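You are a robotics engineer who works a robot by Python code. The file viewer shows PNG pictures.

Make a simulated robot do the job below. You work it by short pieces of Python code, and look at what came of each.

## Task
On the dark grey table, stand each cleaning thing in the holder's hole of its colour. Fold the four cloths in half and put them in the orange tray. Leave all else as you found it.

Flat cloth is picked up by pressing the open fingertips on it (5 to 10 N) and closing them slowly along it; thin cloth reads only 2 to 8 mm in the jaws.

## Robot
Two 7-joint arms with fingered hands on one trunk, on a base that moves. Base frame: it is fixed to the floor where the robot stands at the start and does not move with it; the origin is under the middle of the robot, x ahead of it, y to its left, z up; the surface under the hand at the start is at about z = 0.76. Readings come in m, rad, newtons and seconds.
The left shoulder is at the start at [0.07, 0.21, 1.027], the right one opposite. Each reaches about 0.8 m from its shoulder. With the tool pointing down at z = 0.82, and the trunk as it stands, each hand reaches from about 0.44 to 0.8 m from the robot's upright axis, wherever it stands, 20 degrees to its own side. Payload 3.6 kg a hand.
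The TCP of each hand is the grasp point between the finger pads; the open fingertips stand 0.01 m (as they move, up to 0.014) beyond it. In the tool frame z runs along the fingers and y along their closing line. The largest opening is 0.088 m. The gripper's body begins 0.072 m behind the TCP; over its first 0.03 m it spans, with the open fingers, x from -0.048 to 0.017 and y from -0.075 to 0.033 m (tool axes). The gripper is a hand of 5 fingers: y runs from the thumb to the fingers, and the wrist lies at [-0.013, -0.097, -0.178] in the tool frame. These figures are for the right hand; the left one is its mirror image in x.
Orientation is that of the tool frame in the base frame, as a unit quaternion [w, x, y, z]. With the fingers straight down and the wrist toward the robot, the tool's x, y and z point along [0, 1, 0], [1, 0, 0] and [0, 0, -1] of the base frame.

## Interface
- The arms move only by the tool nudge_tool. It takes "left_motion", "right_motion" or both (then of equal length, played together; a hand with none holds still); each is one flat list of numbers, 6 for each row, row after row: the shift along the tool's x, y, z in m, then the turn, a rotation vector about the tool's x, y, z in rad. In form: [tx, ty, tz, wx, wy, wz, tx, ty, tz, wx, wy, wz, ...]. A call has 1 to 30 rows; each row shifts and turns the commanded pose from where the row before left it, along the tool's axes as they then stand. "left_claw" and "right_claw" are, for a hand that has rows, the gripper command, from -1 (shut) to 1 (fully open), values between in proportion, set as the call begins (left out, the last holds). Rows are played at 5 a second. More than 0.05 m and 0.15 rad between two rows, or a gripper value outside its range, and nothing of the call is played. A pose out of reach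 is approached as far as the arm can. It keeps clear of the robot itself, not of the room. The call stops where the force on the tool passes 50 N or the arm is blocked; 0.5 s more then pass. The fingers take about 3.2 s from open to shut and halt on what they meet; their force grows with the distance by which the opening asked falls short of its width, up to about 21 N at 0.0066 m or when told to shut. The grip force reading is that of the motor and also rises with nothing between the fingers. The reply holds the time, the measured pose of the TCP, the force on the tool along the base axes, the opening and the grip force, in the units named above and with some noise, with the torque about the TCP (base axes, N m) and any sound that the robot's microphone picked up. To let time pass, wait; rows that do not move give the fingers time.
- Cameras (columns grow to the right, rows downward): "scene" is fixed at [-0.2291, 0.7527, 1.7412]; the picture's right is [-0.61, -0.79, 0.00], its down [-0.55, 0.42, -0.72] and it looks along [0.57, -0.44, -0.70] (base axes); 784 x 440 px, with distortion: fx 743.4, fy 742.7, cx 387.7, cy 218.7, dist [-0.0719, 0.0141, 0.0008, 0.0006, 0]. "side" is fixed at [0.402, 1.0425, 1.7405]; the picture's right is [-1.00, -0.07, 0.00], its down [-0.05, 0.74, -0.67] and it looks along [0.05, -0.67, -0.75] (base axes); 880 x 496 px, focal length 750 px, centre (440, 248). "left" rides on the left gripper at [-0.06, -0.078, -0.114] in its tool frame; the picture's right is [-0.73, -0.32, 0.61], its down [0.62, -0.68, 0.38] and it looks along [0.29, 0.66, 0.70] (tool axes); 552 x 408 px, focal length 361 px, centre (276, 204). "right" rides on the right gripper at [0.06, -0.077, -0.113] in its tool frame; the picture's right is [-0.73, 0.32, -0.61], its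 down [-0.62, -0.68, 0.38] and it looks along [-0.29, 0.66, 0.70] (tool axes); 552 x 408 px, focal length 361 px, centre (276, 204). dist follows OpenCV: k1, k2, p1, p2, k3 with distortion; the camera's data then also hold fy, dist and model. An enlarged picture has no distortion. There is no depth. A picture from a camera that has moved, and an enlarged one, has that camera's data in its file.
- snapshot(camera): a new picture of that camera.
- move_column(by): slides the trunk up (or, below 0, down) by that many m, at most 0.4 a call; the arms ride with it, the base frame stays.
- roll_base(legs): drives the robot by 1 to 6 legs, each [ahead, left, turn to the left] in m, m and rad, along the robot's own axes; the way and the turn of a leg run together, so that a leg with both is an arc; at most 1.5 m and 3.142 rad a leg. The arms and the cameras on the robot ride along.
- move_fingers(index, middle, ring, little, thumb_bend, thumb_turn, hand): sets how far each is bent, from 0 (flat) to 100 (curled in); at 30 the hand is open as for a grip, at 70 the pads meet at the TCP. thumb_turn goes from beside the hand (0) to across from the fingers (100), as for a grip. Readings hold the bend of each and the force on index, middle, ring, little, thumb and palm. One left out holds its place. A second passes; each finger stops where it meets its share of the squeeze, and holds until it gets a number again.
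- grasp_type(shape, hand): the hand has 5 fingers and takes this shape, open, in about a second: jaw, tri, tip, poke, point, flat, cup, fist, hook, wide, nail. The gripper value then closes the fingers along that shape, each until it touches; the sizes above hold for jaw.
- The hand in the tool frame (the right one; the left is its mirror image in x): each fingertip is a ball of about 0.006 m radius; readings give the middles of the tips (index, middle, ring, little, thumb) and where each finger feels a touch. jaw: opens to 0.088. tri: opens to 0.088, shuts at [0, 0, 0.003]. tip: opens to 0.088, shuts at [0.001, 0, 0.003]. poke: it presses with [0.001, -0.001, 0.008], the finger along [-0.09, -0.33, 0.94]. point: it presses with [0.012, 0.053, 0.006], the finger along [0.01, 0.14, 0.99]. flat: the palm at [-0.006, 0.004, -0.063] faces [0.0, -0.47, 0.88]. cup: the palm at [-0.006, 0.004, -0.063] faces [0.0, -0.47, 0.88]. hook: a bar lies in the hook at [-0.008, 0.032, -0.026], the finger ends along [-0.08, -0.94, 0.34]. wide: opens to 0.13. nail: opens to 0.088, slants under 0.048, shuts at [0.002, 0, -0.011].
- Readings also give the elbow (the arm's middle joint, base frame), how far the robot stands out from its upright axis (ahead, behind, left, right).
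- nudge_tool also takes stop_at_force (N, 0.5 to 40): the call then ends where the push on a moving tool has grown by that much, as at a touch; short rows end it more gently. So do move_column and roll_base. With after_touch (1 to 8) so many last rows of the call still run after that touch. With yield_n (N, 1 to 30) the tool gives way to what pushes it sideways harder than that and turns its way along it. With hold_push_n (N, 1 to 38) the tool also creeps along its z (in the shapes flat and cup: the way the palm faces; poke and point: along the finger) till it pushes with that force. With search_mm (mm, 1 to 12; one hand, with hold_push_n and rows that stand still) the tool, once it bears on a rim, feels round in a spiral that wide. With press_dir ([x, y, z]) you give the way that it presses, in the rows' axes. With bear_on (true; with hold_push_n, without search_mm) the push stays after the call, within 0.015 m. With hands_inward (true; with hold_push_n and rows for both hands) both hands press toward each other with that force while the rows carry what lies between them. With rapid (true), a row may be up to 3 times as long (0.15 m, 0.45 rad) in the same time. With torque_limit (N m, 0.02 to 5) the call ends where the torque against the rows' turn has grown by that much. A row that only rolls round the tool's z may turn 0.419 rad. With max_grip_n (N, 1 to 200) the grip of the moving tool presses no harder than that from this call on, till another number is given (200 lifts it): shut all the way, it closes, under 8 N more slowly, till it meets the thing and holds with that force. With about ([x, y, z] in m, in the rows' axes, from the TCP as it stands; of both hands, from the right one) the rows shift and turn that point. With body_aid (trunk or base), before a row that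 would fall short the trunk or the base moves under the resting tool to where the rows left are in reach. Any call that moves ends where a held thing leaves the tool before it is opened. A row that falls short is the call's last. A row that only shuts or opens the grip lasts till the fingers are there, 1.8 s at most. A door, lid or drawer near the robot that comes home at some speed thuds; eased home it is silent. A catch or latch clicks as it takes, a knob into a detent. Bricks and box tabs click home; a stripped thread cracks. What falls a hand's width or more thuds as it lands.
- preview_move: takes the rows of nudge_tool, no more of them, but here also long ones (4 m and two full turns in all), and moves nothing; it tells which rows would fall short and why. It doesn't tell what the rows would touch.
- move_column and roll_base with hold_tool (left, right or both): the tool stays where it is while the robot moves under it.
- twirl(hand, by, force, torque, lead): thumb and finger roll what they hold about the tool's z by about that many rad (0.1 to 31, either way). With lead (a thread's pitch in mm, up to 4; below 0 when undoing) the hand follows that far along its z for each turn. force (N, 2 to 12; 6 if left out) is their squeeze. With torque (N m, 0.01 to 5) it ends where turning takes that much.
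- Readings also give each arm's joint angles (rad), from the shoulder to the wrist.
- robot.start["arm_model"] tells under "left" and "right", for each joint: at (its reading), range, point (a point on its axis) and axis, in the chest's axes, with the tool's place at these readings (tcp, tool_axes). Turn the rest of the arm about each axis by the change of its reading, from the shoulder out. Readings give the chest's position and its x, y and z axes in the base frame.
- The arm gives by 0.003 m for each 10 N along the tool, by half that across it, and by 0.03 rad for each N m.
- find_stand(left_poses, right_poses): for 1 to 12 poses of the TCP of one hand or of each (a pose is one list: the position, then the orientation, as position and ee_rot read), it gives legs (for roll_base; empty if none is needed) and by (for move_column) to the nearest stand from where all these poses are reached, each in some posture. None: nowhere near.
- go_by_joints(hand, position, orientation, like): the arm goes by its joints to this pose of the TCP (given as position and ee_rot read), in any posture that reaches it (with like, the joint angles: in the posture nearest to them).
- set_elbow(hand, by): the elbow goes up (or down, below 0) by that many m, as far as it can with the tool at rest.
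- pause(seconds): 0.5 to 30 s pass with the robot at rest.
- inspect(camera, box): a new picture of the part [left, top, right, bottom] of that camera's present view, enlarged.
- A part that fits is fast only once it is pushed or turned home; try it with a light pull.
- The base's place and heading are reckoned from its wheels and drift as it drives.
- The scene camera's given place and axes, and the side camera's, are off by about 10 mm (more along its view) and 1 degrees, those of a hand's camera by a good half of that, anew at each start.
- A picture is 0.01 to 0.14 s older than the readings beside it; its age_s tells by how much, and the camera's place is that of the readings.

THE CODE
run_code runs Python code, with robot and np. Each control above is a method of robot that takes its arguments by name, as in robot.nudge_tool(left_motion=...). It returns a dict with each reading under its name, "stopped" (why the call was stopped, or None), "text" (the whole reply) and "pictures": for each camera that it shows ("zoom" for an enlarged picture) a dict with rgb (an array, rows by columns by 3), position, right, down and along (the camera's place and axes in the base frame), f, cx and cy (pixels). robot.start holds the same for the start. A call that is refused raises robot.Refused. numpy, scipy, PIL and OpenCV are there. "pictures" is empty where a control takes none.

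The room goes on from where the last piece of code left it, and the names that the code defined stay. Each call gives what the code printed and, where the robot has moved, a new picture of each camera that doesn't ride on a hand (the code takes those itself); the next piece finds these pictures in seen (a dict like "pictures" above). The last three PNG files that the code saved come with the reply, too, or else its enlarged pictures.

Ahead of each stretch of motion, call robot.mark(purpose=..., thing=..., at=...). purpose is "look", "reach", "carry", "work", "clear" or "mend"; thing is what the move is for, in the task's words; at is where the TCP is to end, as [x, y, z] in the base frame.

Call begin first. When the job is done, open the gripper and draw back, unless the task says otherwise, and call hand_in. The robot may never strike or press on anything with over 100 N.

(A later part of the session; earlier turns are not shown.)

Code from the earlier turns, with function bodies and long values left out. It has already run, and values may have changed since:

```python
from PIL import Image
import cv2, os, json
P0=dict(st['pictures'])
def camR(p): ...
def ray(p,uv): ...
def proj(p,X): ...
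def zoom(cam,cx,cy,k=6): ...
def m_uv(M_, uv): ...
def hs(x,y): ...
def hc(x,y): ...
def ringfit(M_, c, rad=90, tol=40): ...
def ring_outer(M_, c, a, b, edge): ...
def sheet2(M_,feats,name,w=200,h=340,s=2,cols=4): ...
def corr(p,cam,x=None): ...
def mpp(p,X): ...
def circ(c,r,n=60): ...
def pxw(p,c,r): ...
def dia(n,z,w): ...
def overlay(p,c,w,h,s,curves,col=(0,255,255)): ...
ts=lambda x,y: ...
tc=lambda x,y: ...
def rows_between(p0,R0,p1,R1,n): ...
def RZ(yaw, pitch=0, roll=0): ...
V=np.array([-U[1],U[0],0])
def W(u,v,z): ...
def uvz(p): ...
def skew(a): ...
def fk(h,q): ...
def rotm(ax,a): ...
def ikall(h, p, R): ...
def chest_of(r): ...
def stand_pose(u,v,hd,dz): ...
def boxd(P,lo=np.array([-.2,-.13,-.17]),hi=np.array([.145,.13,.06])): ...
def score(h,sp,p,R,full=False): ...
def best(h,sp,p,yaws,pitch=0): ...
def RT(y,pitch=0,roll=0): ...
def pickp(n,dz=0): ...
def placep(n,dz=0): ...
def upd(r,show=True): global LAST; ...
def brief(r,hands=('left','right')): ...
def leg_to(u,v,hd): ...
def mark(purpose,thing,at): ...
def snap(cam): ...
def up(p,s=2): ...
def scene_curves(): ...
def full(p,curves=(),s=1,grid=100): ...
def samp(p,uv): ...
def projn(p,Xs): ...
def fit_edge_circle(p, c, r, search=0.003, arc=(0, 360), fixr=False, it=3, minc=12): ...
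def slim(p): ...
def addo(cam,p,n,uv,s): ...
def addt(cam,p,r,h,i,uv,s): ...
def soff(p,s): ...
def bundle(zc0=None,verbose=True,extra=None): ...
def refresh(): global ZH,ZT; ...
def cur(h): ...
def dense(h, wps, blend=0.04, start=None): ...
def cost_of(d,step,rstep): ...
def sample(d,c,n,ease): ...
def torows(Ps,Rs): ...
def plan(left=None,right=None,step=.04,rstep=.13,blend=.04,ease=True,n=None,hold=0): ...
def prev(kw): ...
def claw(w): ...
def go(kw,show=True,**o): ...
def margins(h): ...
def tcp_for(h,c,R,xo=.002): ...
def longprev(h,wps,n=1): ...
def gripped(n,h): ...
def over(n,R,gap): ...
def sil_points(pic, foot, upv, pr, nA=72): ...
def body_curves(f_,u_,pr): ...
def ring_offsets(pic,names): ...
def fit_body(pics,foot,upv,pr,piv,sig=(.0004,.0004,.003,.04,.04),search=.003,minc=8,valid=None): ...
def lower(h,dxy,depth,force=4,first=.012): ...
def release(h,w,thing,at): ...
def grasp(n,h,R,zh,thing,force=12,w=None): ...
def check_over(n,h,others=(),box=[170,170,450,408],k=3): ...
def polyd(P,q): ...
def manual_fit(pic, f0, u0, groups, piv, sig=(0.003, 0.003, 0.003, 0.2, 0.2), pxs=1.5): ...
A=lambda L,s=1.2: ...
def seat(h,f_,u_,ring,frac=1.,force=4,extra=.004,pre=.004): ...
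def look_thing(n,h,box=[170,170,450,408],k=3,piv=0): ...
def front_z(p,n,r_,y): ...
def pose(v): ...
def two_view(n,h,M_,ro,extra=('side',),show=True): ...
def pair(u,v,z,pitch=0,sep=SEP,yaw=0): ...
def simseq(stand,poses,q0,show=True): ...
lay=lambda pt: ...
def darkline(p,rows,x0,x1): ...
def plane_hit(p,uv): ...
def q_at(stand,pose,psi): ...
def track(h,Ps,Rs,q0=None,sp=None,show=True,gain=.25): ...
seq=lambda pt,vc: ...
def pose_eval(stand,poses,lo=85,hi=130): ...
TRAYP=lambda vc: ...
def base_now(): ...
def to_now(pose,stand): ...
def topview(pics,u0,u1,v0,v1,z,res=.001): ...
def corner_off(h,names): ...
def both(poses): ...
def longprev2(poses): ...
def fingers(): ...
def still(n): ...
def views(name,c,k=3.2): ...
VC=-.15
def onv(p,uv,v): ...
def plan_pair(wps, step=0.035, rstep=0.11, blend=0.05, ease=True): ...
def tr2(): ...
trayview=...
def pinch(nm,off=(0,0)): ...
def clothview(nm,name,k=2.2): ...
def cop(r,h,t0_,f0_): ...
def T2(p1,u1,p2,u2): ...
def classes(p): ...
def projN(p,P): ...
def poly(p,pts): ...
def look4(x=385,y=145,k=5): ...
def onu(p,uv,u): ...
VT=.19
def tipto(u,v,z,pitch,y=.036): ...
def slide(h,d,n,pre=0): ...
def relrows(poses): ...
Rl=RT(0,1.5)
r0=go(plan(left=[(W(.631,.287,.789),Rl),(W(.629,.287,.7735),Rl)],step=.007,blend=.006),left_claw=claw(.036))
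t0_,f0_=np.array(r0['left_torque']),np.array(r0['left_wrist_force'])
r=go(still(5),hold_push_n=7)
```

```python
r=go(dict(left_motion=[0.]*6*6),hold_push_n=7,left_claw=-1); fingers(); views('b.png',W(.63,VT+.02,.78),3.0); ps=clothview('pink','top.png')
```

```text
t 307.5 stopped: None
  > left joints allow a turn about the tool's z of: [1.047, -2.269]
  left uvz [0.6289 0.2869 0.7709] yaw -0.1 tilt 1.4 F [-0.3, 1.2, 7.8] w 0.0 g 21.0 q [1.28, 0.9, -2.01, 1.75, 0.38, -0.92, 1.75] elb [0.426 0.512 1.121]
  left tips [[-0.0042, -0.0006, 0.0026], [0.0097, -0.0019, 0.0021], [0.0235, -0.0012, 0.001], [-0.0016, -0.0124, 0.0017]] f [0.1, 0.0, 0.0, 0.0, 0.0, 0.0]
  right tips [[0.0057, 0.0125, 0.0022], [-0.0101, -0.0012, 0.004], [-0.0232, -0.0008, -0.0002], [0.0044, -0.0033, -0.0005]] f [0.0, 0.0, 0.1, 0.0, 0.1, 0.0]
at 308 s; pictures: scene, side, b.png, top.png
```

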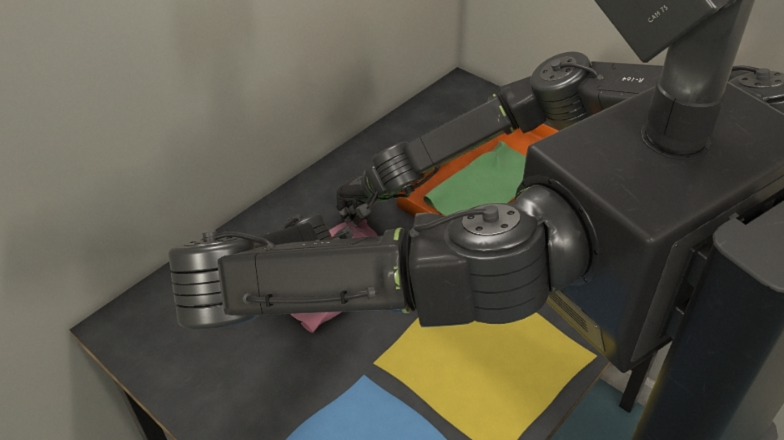

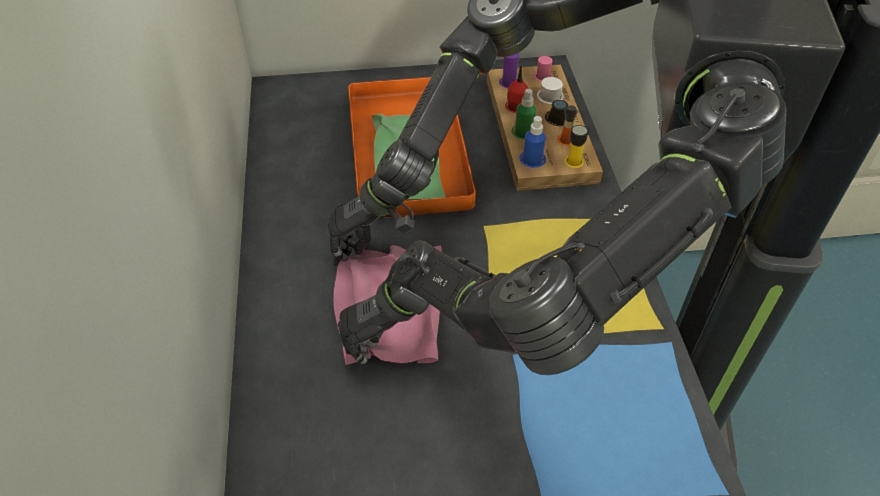

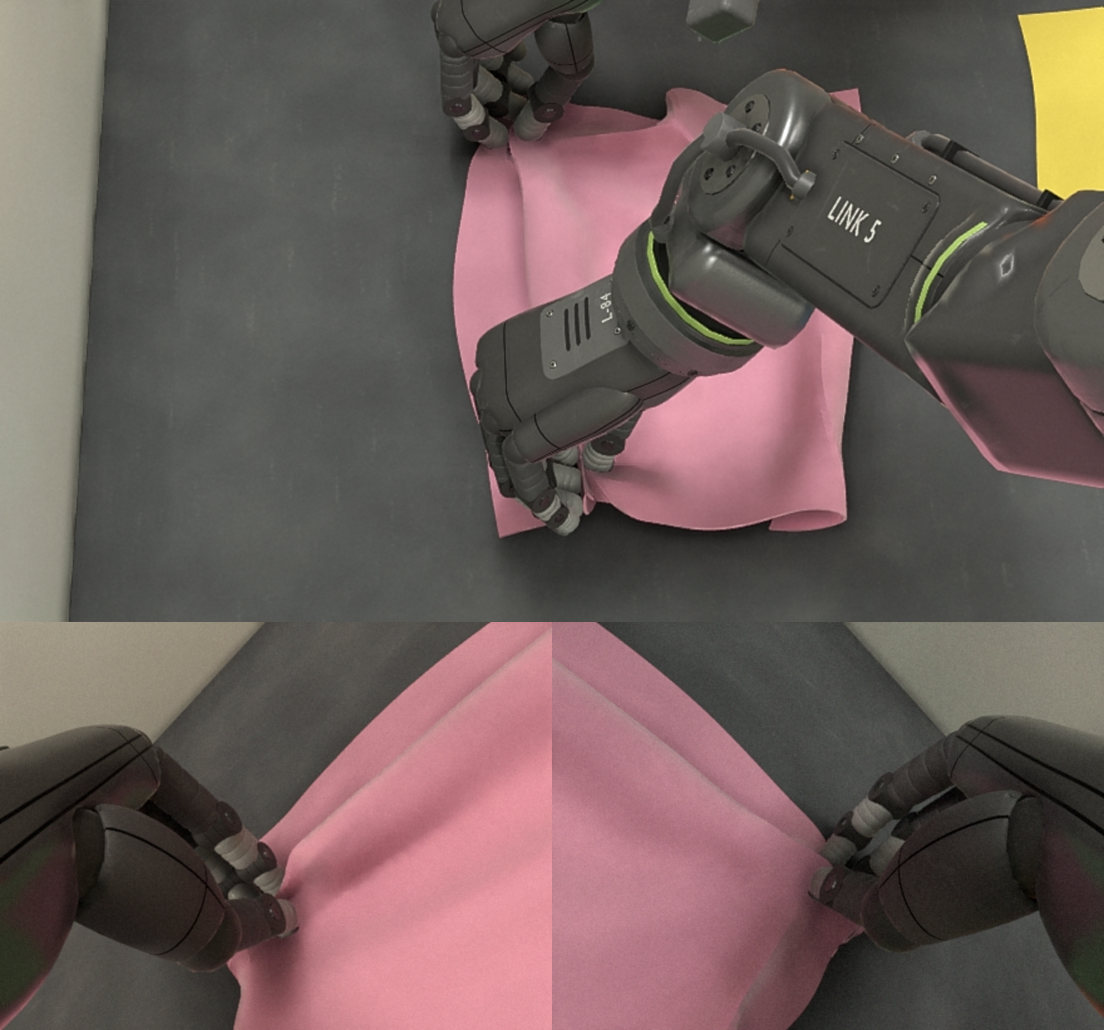

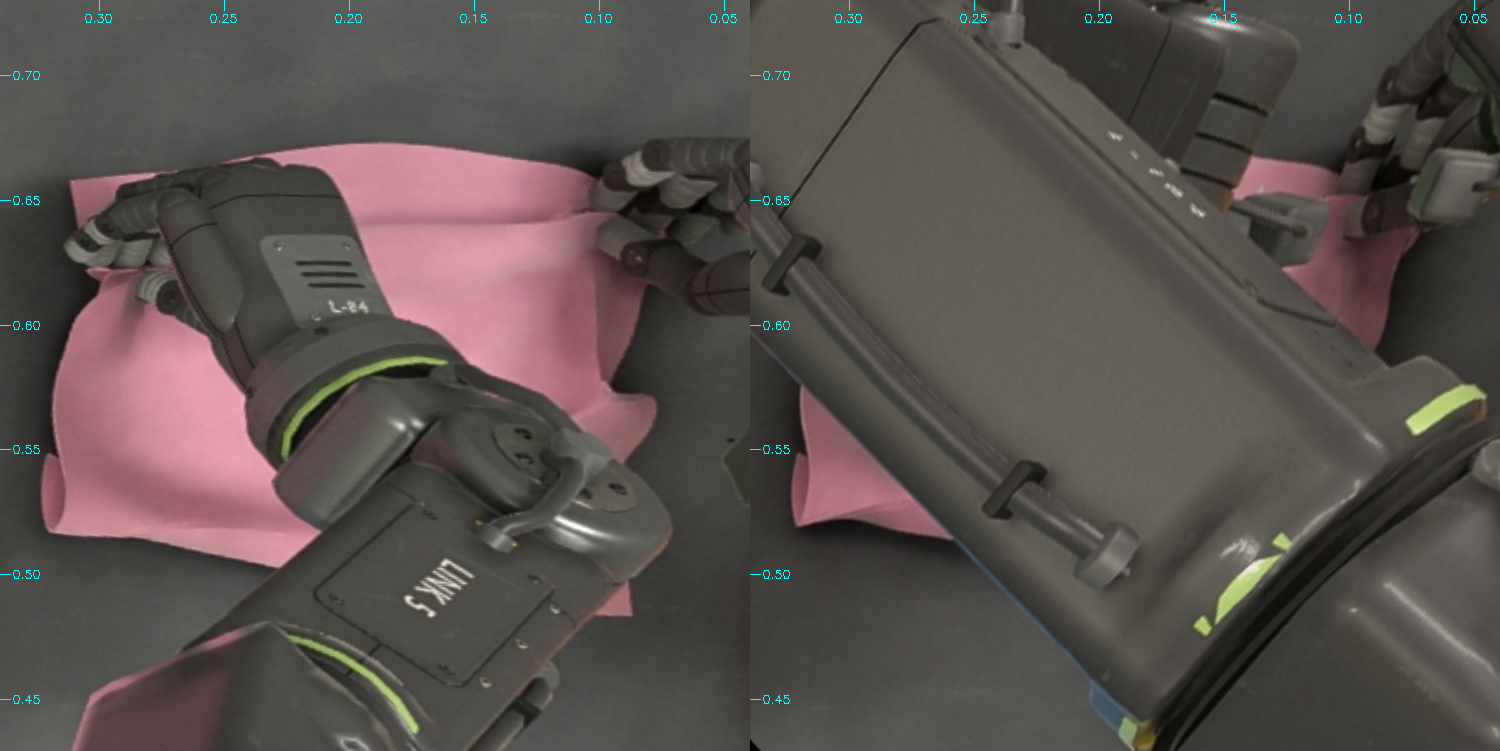

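```python
SP=.189
mark('carry','pink cloth',W(.52,VC,.79))
kw=plan_pair([pair(.625,.194,.82,-2,sep=SP),pair(.595,.19,.90,-8,sep=SP),pair(.58,.17,.985,-14,sep=SP)],step=.022)
ok=prev(kw); tr2()
if ok: go(kw); fingers(); views('b.png',W(.57,.17,.88),2.6)
```

```text
preview 12 rows: ['every row is in reach']
left q [ 1.69  1.05 -1.75  2.07  1.2  -1.36  1.32] err 0.0000 margin 0.05 elbow min [0.4  0.51 1.12] max [0.42 0.55 1.21]
right q [ 1.77  0.2  -1.86  1.54 -1.74  1.15 -1.96] err 0.0000 margin 0.26 elbow min [ 0.36 -0.17  1.08] max [ 0.37 -0.1   1.25]
t 310.4 stopped: None
  > left joints allow a turn about the tool's z of: [2.094, -1.222]
  > right joints allow a turn about the tool's z of: [1.047, -0.698]
  left uvz [0.5805 0.2647 0.9818] yaw 0.4 tilt 14.1 F [0.7, -0.1, -0.6] w 0.0 g 21.5 q [1.87, 1.02, -1.97, 2.08, 1.24, -1.27, 1.37] elb [0.411 0.54  1.235]
  right uvz [0.5802 0.0744 0.9828] yaw -0.0 tilt 14.2 F [0.4, 0.2, 0.6] w 0.002 g 21.2 q [1.7, 0.22, -1.78, 1.56, -1.81, 1.22, -1.97] elb [ 0.363 -0.178  1.227]
  left tips [[-0.0042, -0.0006, 0.0026], [0.0097, -0.0019, 0.0021], [0.0233, -0.0011, 0.0002], [-0.0015, -0.0122, 0.0023]] f [0.0, 0.0, 0.0, 0.0, 0.0, 0.0]
  right tips [[0.0065, 0.0118, 0.0032], [-0.0093, -0.0052, 0.0009], [-0.0235, -0.0022, -0.0004], [0.005, -0.0003, -0.0015]] f [0.1, 0.0, 0.0, 0.1, 0.2, 0.0]
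at 313 s; pictures: scene, side, b.png
```

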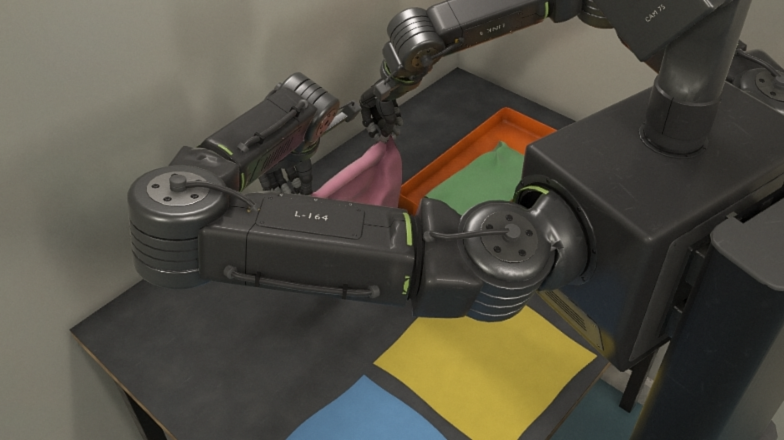

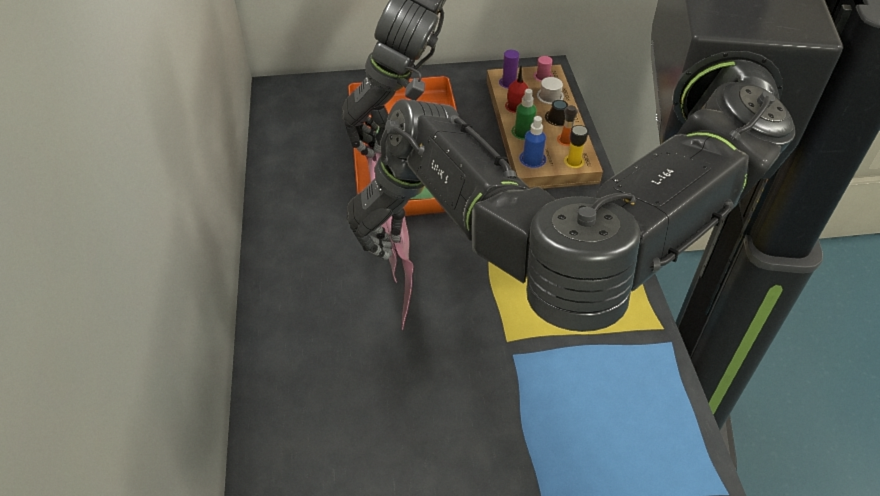

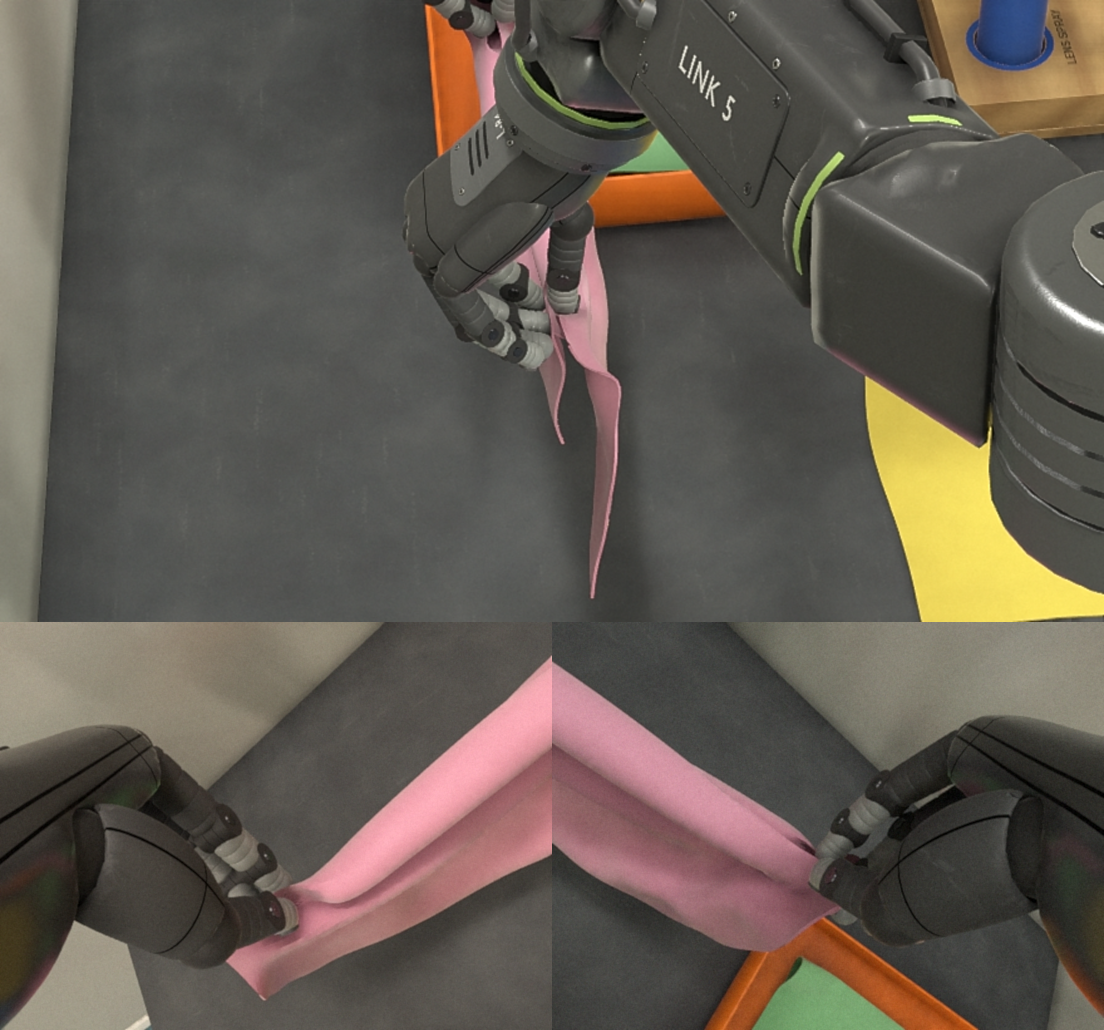

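```python
def onv(p,uv,v):
    d=camR(p)@ray(p,uv); t=(v-p['position']@V)/(d@V); return p['position']+t*d
uv=proj(corr(P0['side'],'side'),W(.57,.17,.88)); a=corr(zoom('side',uv[0],uv[1],2.6),'side'); k=880/1104
for v in(.285,.295): print(v,[uvz(onv(a,np.array(q)*k,v)).round(3).tolist() for q in[(592,597),(562,442),(560,335)]])
b=corr(zoom('scene',360,170,4.5),'scene'); a2=corr(zoom('side',385,170,6),'side')
Image.fromarray(np.vstack([cv2.resize(b['rgb'],(1104,620),interpolation=cv2.INTER_CUBIC),cv2.resize(a2['rgb'],(1104,622)),up(snap('right'))['rgb']])).save('a.png'); trayview('tray.png')
```

```text
0.285 [[0.564, 0.285, 0.807], [0.573, 0.285, 0.923], [0.571, 0.285, 0.993]]
0.295 [[0.564, 0.295, 0.821], [0.573, 0.295, 0.936], [0.572, 0.295, 1.004]]
at 320 s; pictures: tray.png
```

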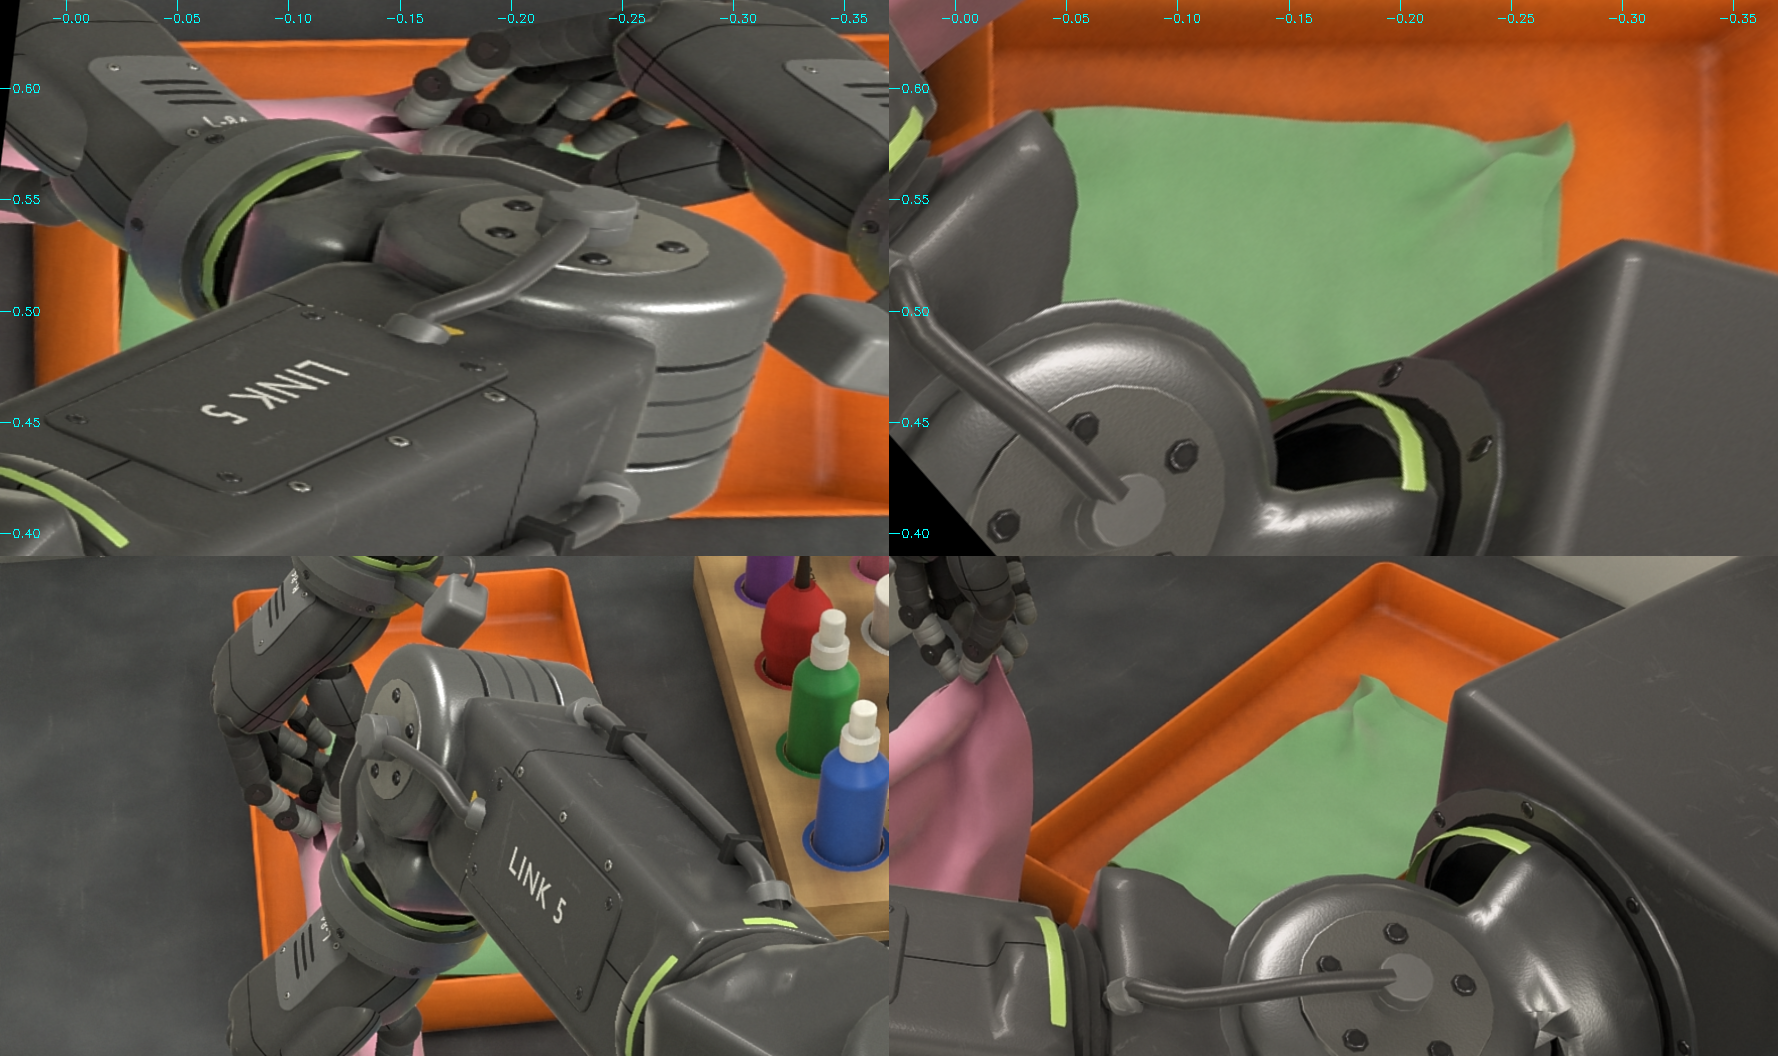

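View /workdir/runs/start0/a.png

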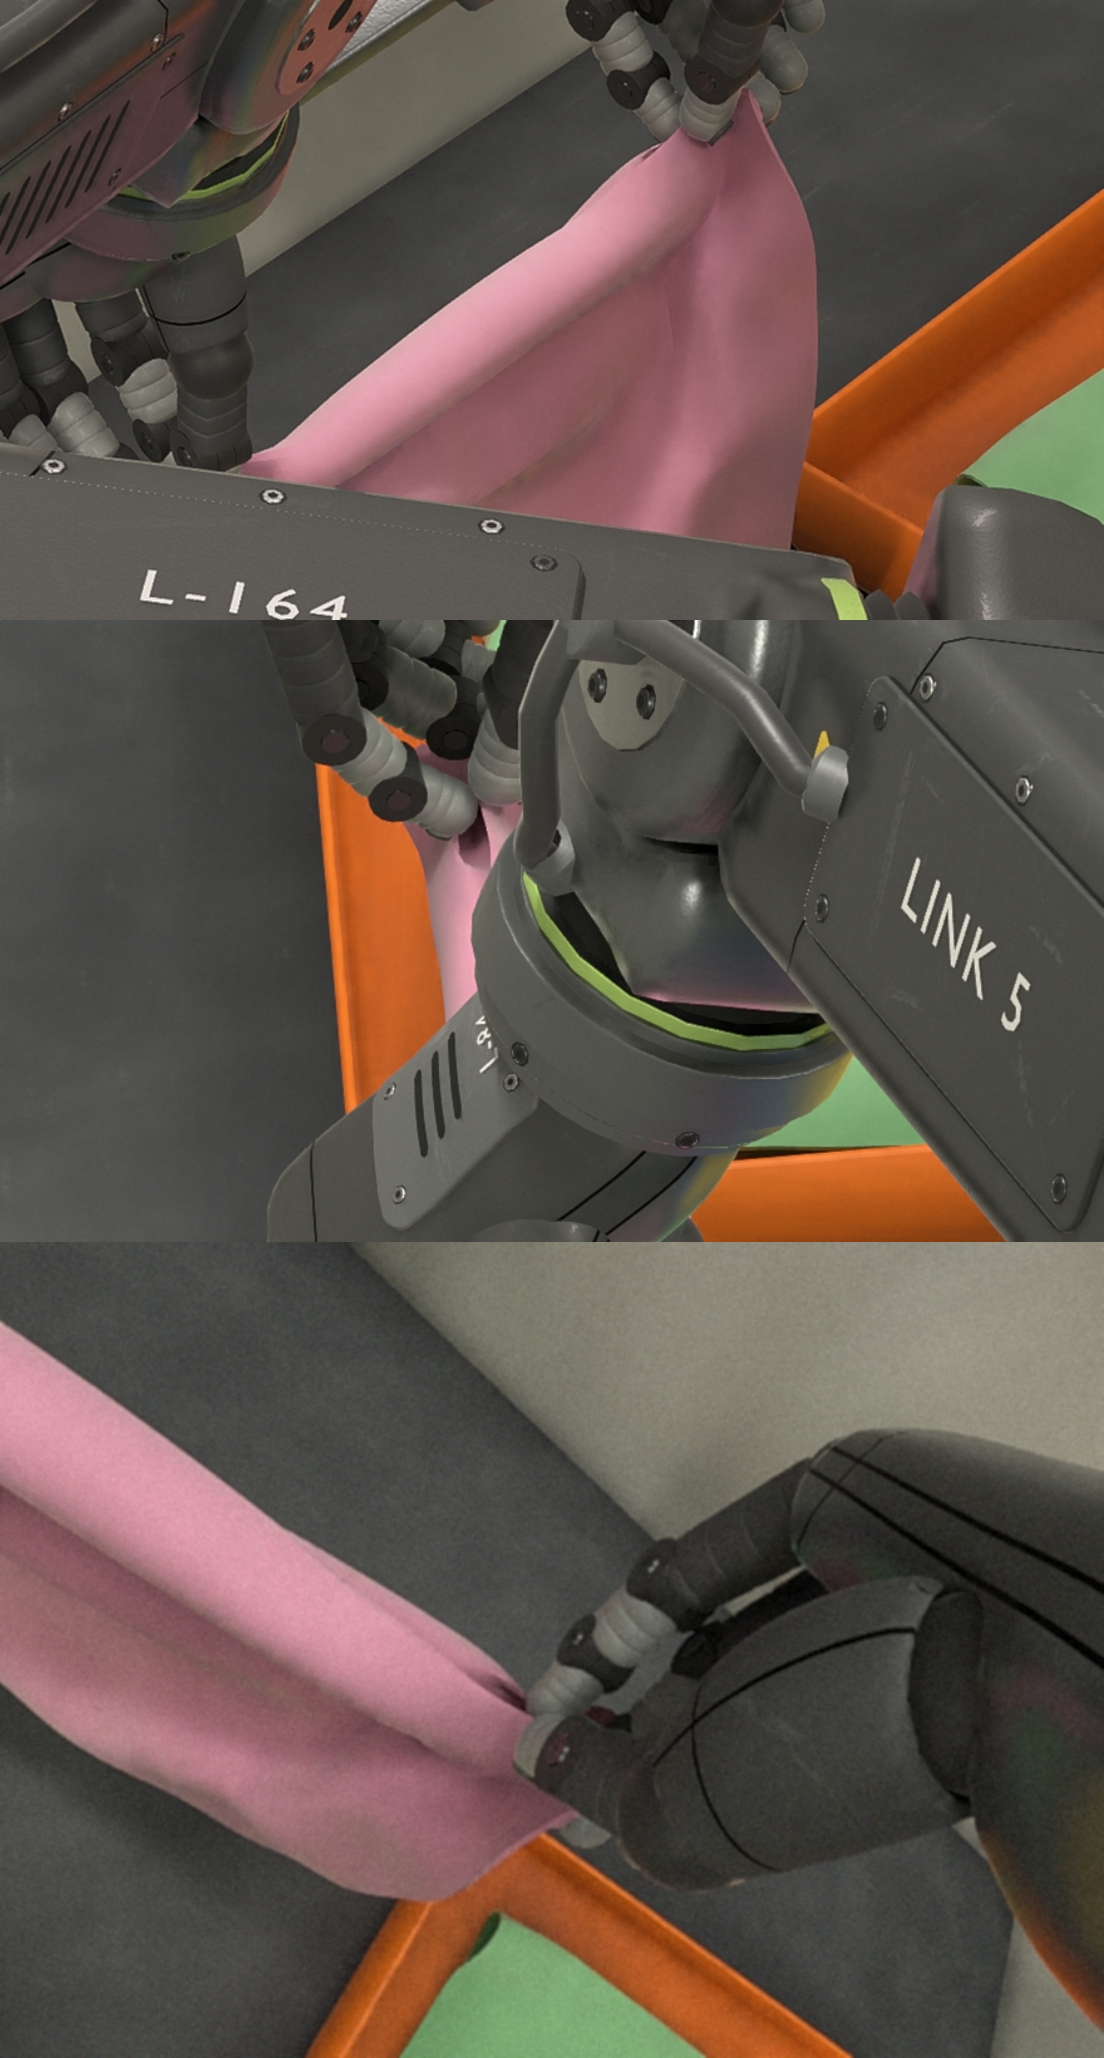

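```python
SP=.192; vl,vr=VC+SP/2,VC-SP/2
def two(L_,R_,**o): return plan(left=[(W(u,v,z),RT(0,p)) for u,v,z,p in L_],right=[(W(u,v,z),RT(0,p)) for u,v,z,p in R_],**o)
kw=two([(.588,.10,.998,-19),(.588,vl+.02,.998,-23),(.586,vl,.968,-22)],[(.588,.10-SP,1.012,-19),(.588,vr+.02,1.012,-23),(.586,vr,.982,-22)],step=.03,blend=.03)
ok=prev(kw); tr2()
if ok: go(kw); views('b.png',W(.56,VC,.85),2.6)
```

```text
preview 13 rows: ['every row is in reach']
left q [ 1.74 -0.06 -1.95  1.09  1.64 -1.26  1.39] err 0.0000 margin 0.13 elbow min [0.41 0.23 1.23] max [0.48 0.54 1.27]
right q [ 1.72  0.72 -1.87  1.25 -1.47  1.17 -2.87] err 0.0000 margin 0.13 elbow min [ 0.28 -0.3   1.22] max [ 0.37 -0.18  1.25]
t 327.8 stopped: None
  > left joints allow a turn about the tool's z of: [1.745, -0.524]
  > right joints allow a turn about the tool's z of: [1.222, 0.0]
  left uvz [ 0.5852 -0.0542  0.9674] yaw -0.1 tilt 21.8 F [0.6, 0.2, -0.2] w 0.0 g 20.7 q [1.71, -0.04, -1.88, 1.12, 1.56, -1.31, 1.4] elb [0.465 0.232 1.225]
  right uvz [ 0.5867 -0.2456  0.9824] yaw -0.1 tilt 22.1 F [0.6, 0.8, 0.8] w 0.0021 g 21.3 q [1.69, 0.74, -1.8, 1.26, -1.52, 1.2, -2.86] elb [ 0.273 -0.304  1.216]
at 330 s; pictures: scene, side, b.png
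```

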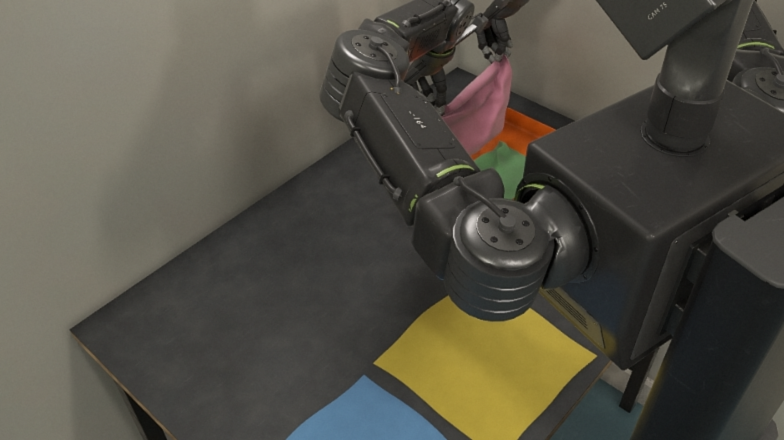

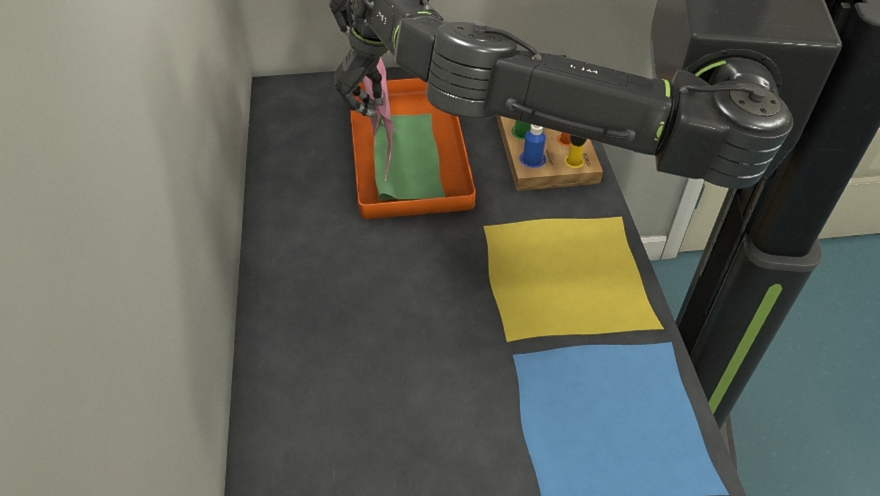

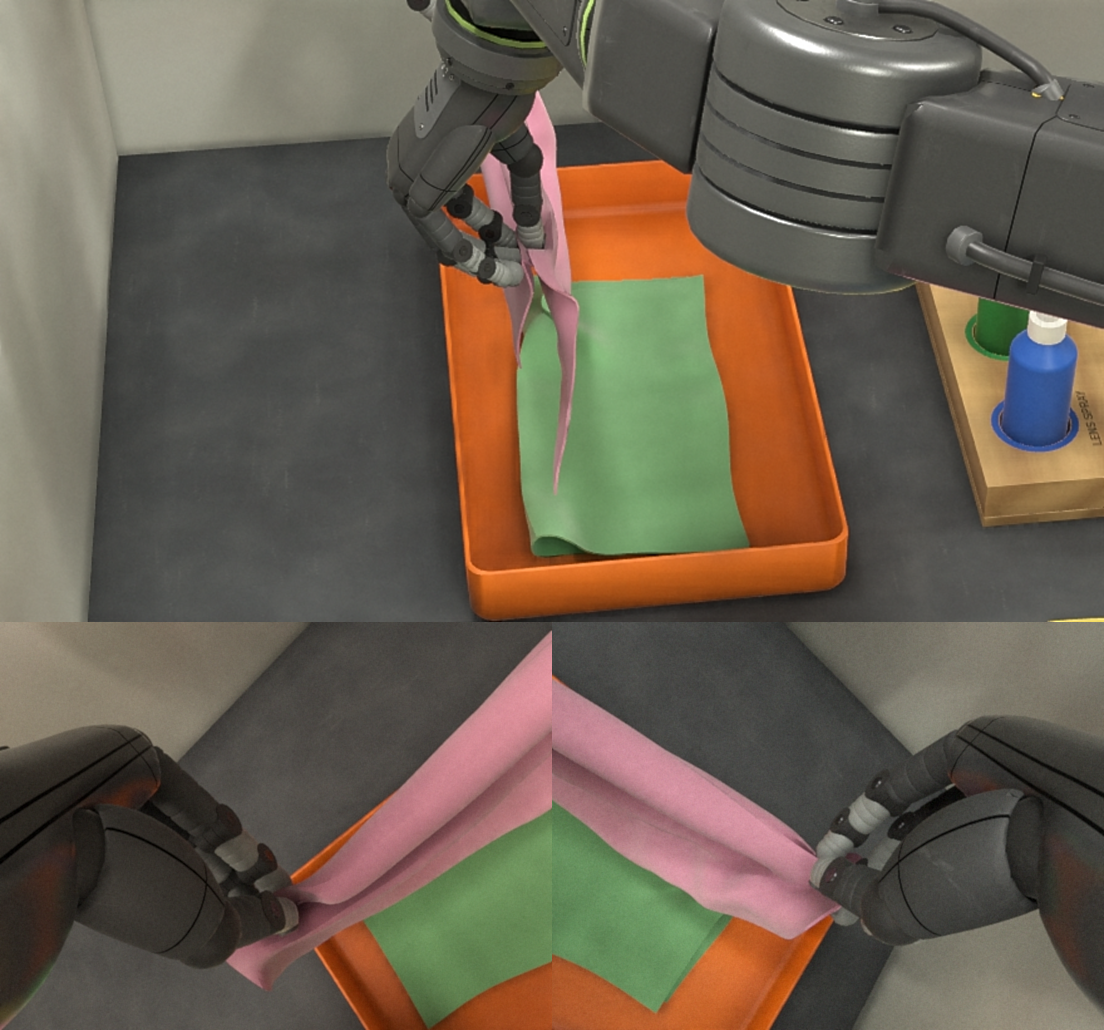

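```python
b=corr(zoom('scene',475,115,3.6),'scene'); im=cv2.resize(b['rgb'],(1568,880),interpolation=cv2.INTER_CUBIC).copy()
for z in np.arange(.78,.99,.02):
    q=[np.array(proj(b,W(.57,v,z)))*2 for v in(-.02,-.30)]; cv2.line(im,tuple(np.int32(q[0])),tuple(np.int32(q[1])),(0,255,255),1); cv2.putText(im,'%.2f'%z,tuple(np.int32(q[1])),0,.6,(255,255,0),2)
for v in np.arange(-.05,-.31,-.05):
    q=[np.array(proj(b,W(.57,v,z)))*2 for z in(.77,.99)]; cv2.line(im,tuple(np.int32(q[0])),tuple(np.int32(q[1])),(0,255,255),1); cv2.putText(im,'%.2f'%v,tuple(np.int32(q[1])),0,.6,(255,255,0),2)
Image.fromarray(im).save('c.png')
uv=proj(corr(P0['side'],'side'),W(.56,VC,.85)); a=corr(zoom('side',uv[0],uv[1],2.6),'side'); k=880/1104
for v in(-.03,-.04): print(v,[uvz(onv(a,np.array(q)*k,v)).round(3).tolist() for q in[(555,495),(520,367),(530,262)]])
```

```text
-0.03 [[0.569, -0.03, 0.82], [0.582, -0.03, 0.912], [0.573, -0.03, 0.98]]
-0.04 [[0.568, -0.04, 0.811], [0.582, -0.04, 0.904], [0.573, -0.04, 0.972]]
at 334 s; pictures: c.png
```

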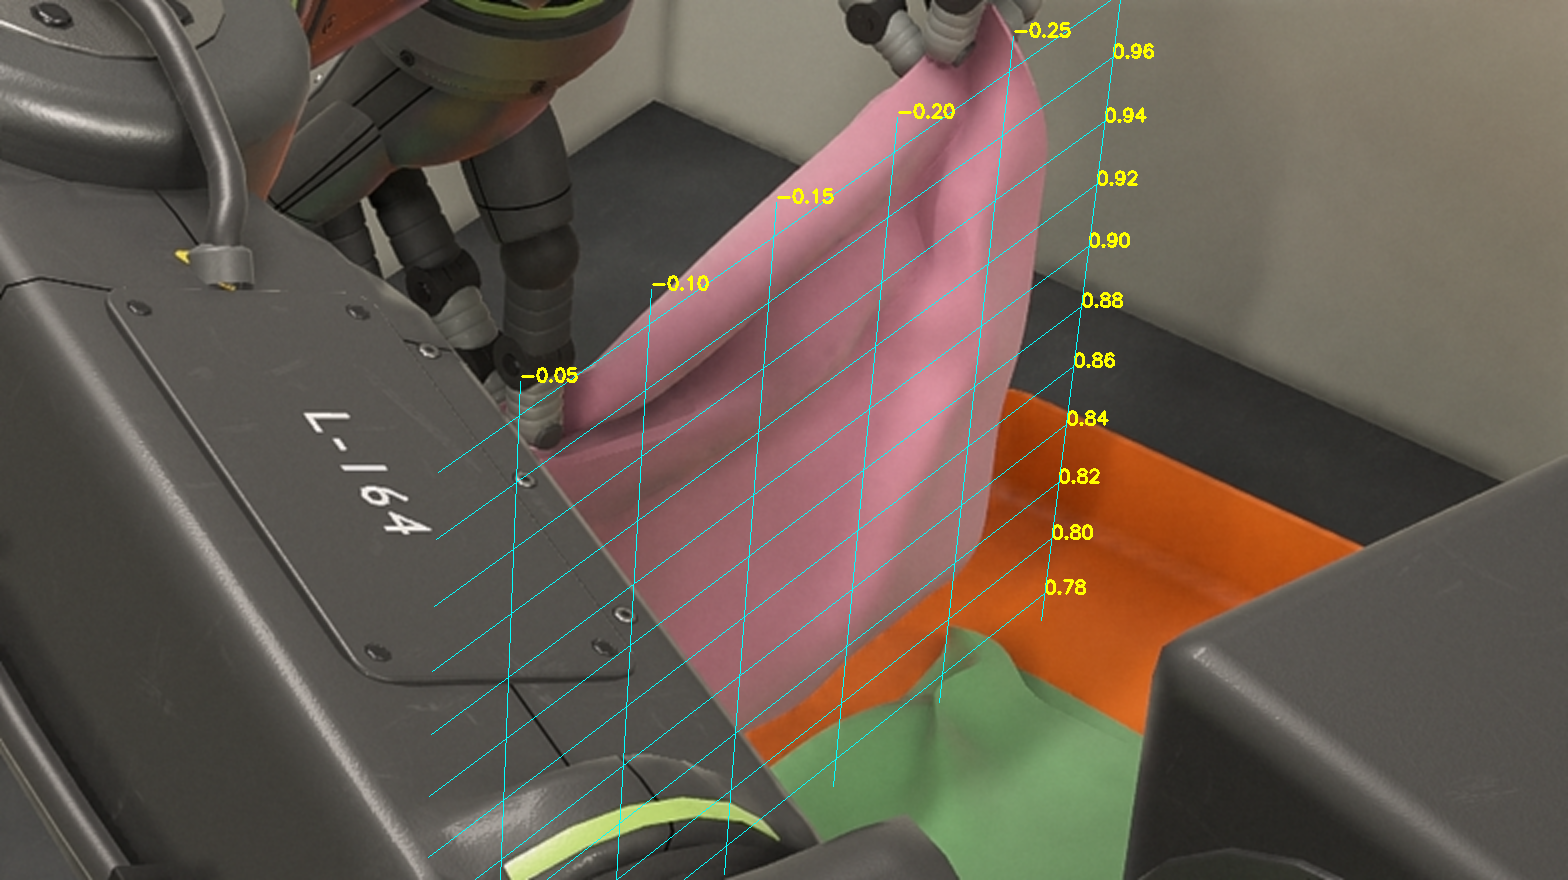

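```python
kw=two([(.584,vl,.940,-21),(.555,vl,.909,-19),(.520,vl,.876,-17),(.528,vl,.860,-17),(.572,vl,.853,-17)],[(.584,vr,.950,-21),(.555,vr,.919,-19),(.520,vr,.885,-17),(.528,vr,.866,-17),(.572,vr,.853,-17)],step=.015,blend=.012)
ok=prev(kw)
if ok:
    go(kw); _=look4(400,150,4.5)
```

```text
preview 14 rows: ['every row is in reach']
t 340.8 stopped: None
  > left joints allow a turn about the tool's z of: [1.745, -0.524]
  > right joints allow a turn about the tool's z of: [1.571, 0.0]
  left uvz [ 0.5713 -0.054   0.8523] yaw -0.3 tilt 17.2 F [0.3, 0.5, -0.3] w 0.0 g 21.4 q [1.39, -0.03, -1.79, 1.14, 1.13, -1.27, 1.53] elb [0.462 0.235 1.132]
  right uvz [ 0.5724 -0.246   0.8526] yaw 0.1 tilt 17.0 F [0.4, 0.4, 1.1] w 0.0021 g 21.0 q [1.49, 0.77, -1.91, 1.32, -1.68, 0.85, -2.75] elb [ 0.263 -0.311  1.164]
at 344 s; pictures: scene, side, a.png
```

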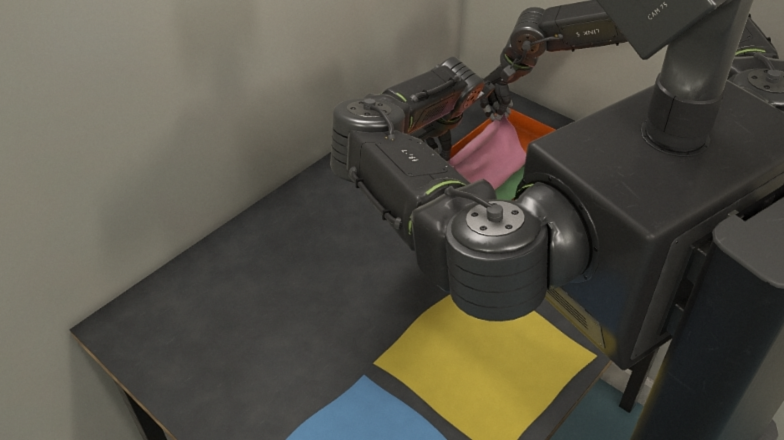

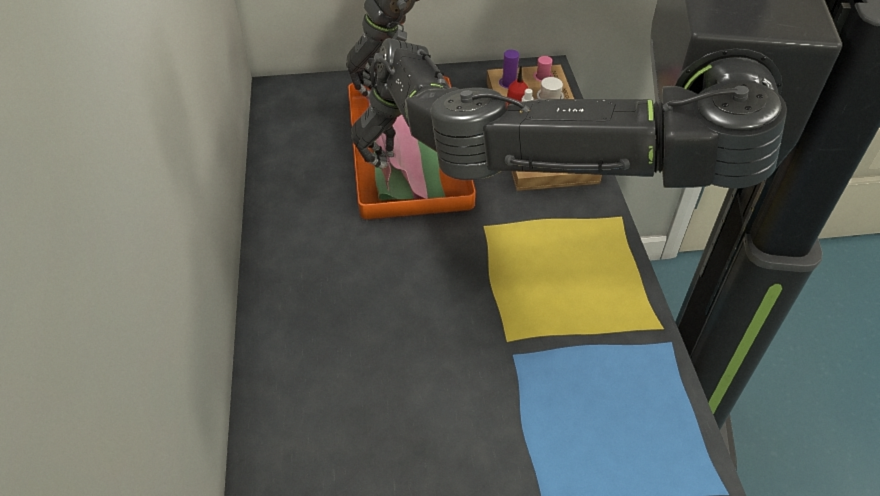

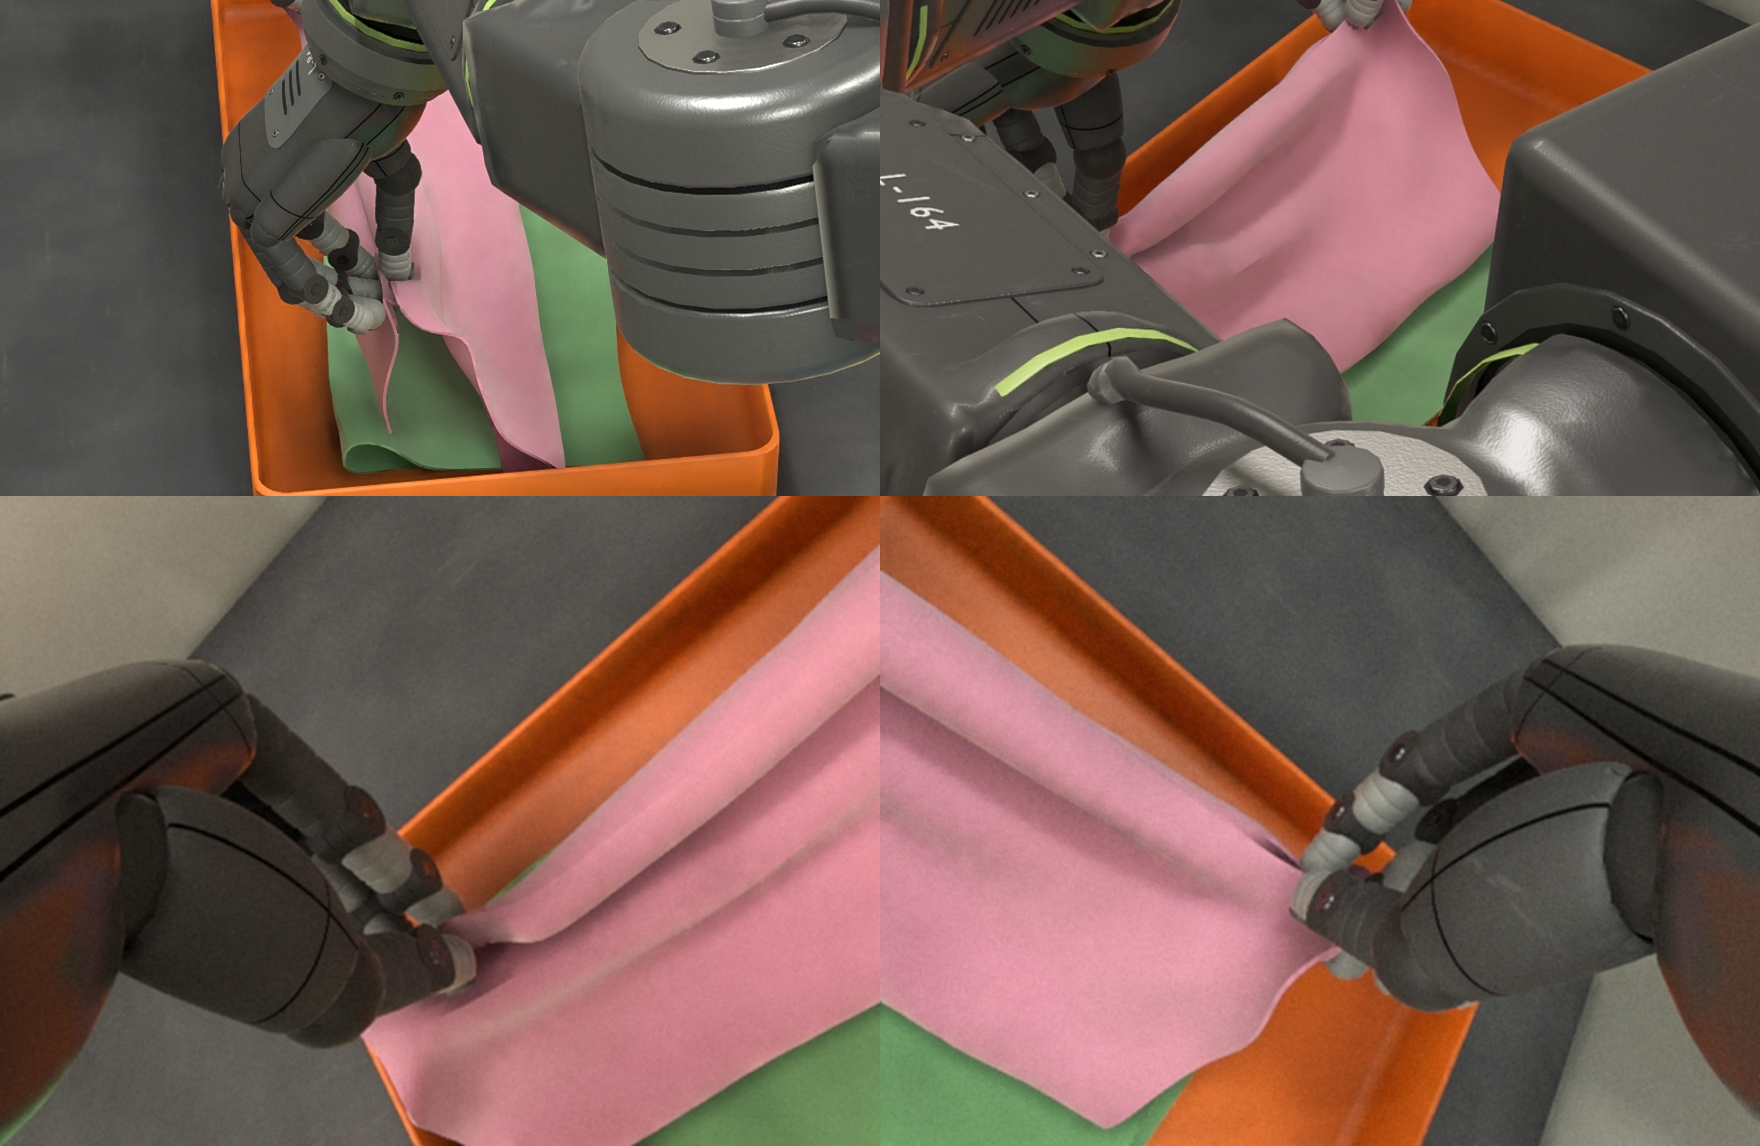

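```python
mark('mend','pink cloth',W(.585,VC,.895))
kw=two([(.585,vl,.90,-19),(.599,vl,.942,-20),(.597,vl,.918,-19),(.584,vl,.893,-18)],[(.585,vr,.905,-19),(.599,vr,.952,-20),(.597,vr,.928,-19),(.584,vr,.902,-18)],step=.014,blend=.008)
ok=prev(kw)
if ok:
    go(kw); _=look4(400,150,4.5)
```

```text
preview 13 rows: ['every row is in reach']
t 347.9 stopped: None
  > left joints allow a turn about the tool's z of: [1.745, -0.524]
  > right joints allow a turn about the tool's z of: [1.396, 0.0]
  left uvz [ 0.5844 -0.0539  0.8937] yaw 0.4 tilt 18.0 F [0.6, 0.0, -0.3] w 0.0 g 20.8 q [1.49, -0.02, -1.79, 1.13, 1.25, -1.3, 1.49] elb [0.466 0.235 1.161]
  right uvz [ 0.5843 -0.2457  0.9019] yaw 0.1 tilt 18.0 F [0.9, 0.2, 1.2] w 0.0021 g 20.7 q [1.57, 0.76, -1.86, 1.31, -1.61, 0.97, -2.8] elb [ 0.267 -0.31   1.183]
at 351 s; pictures: scene, side, a.png
```

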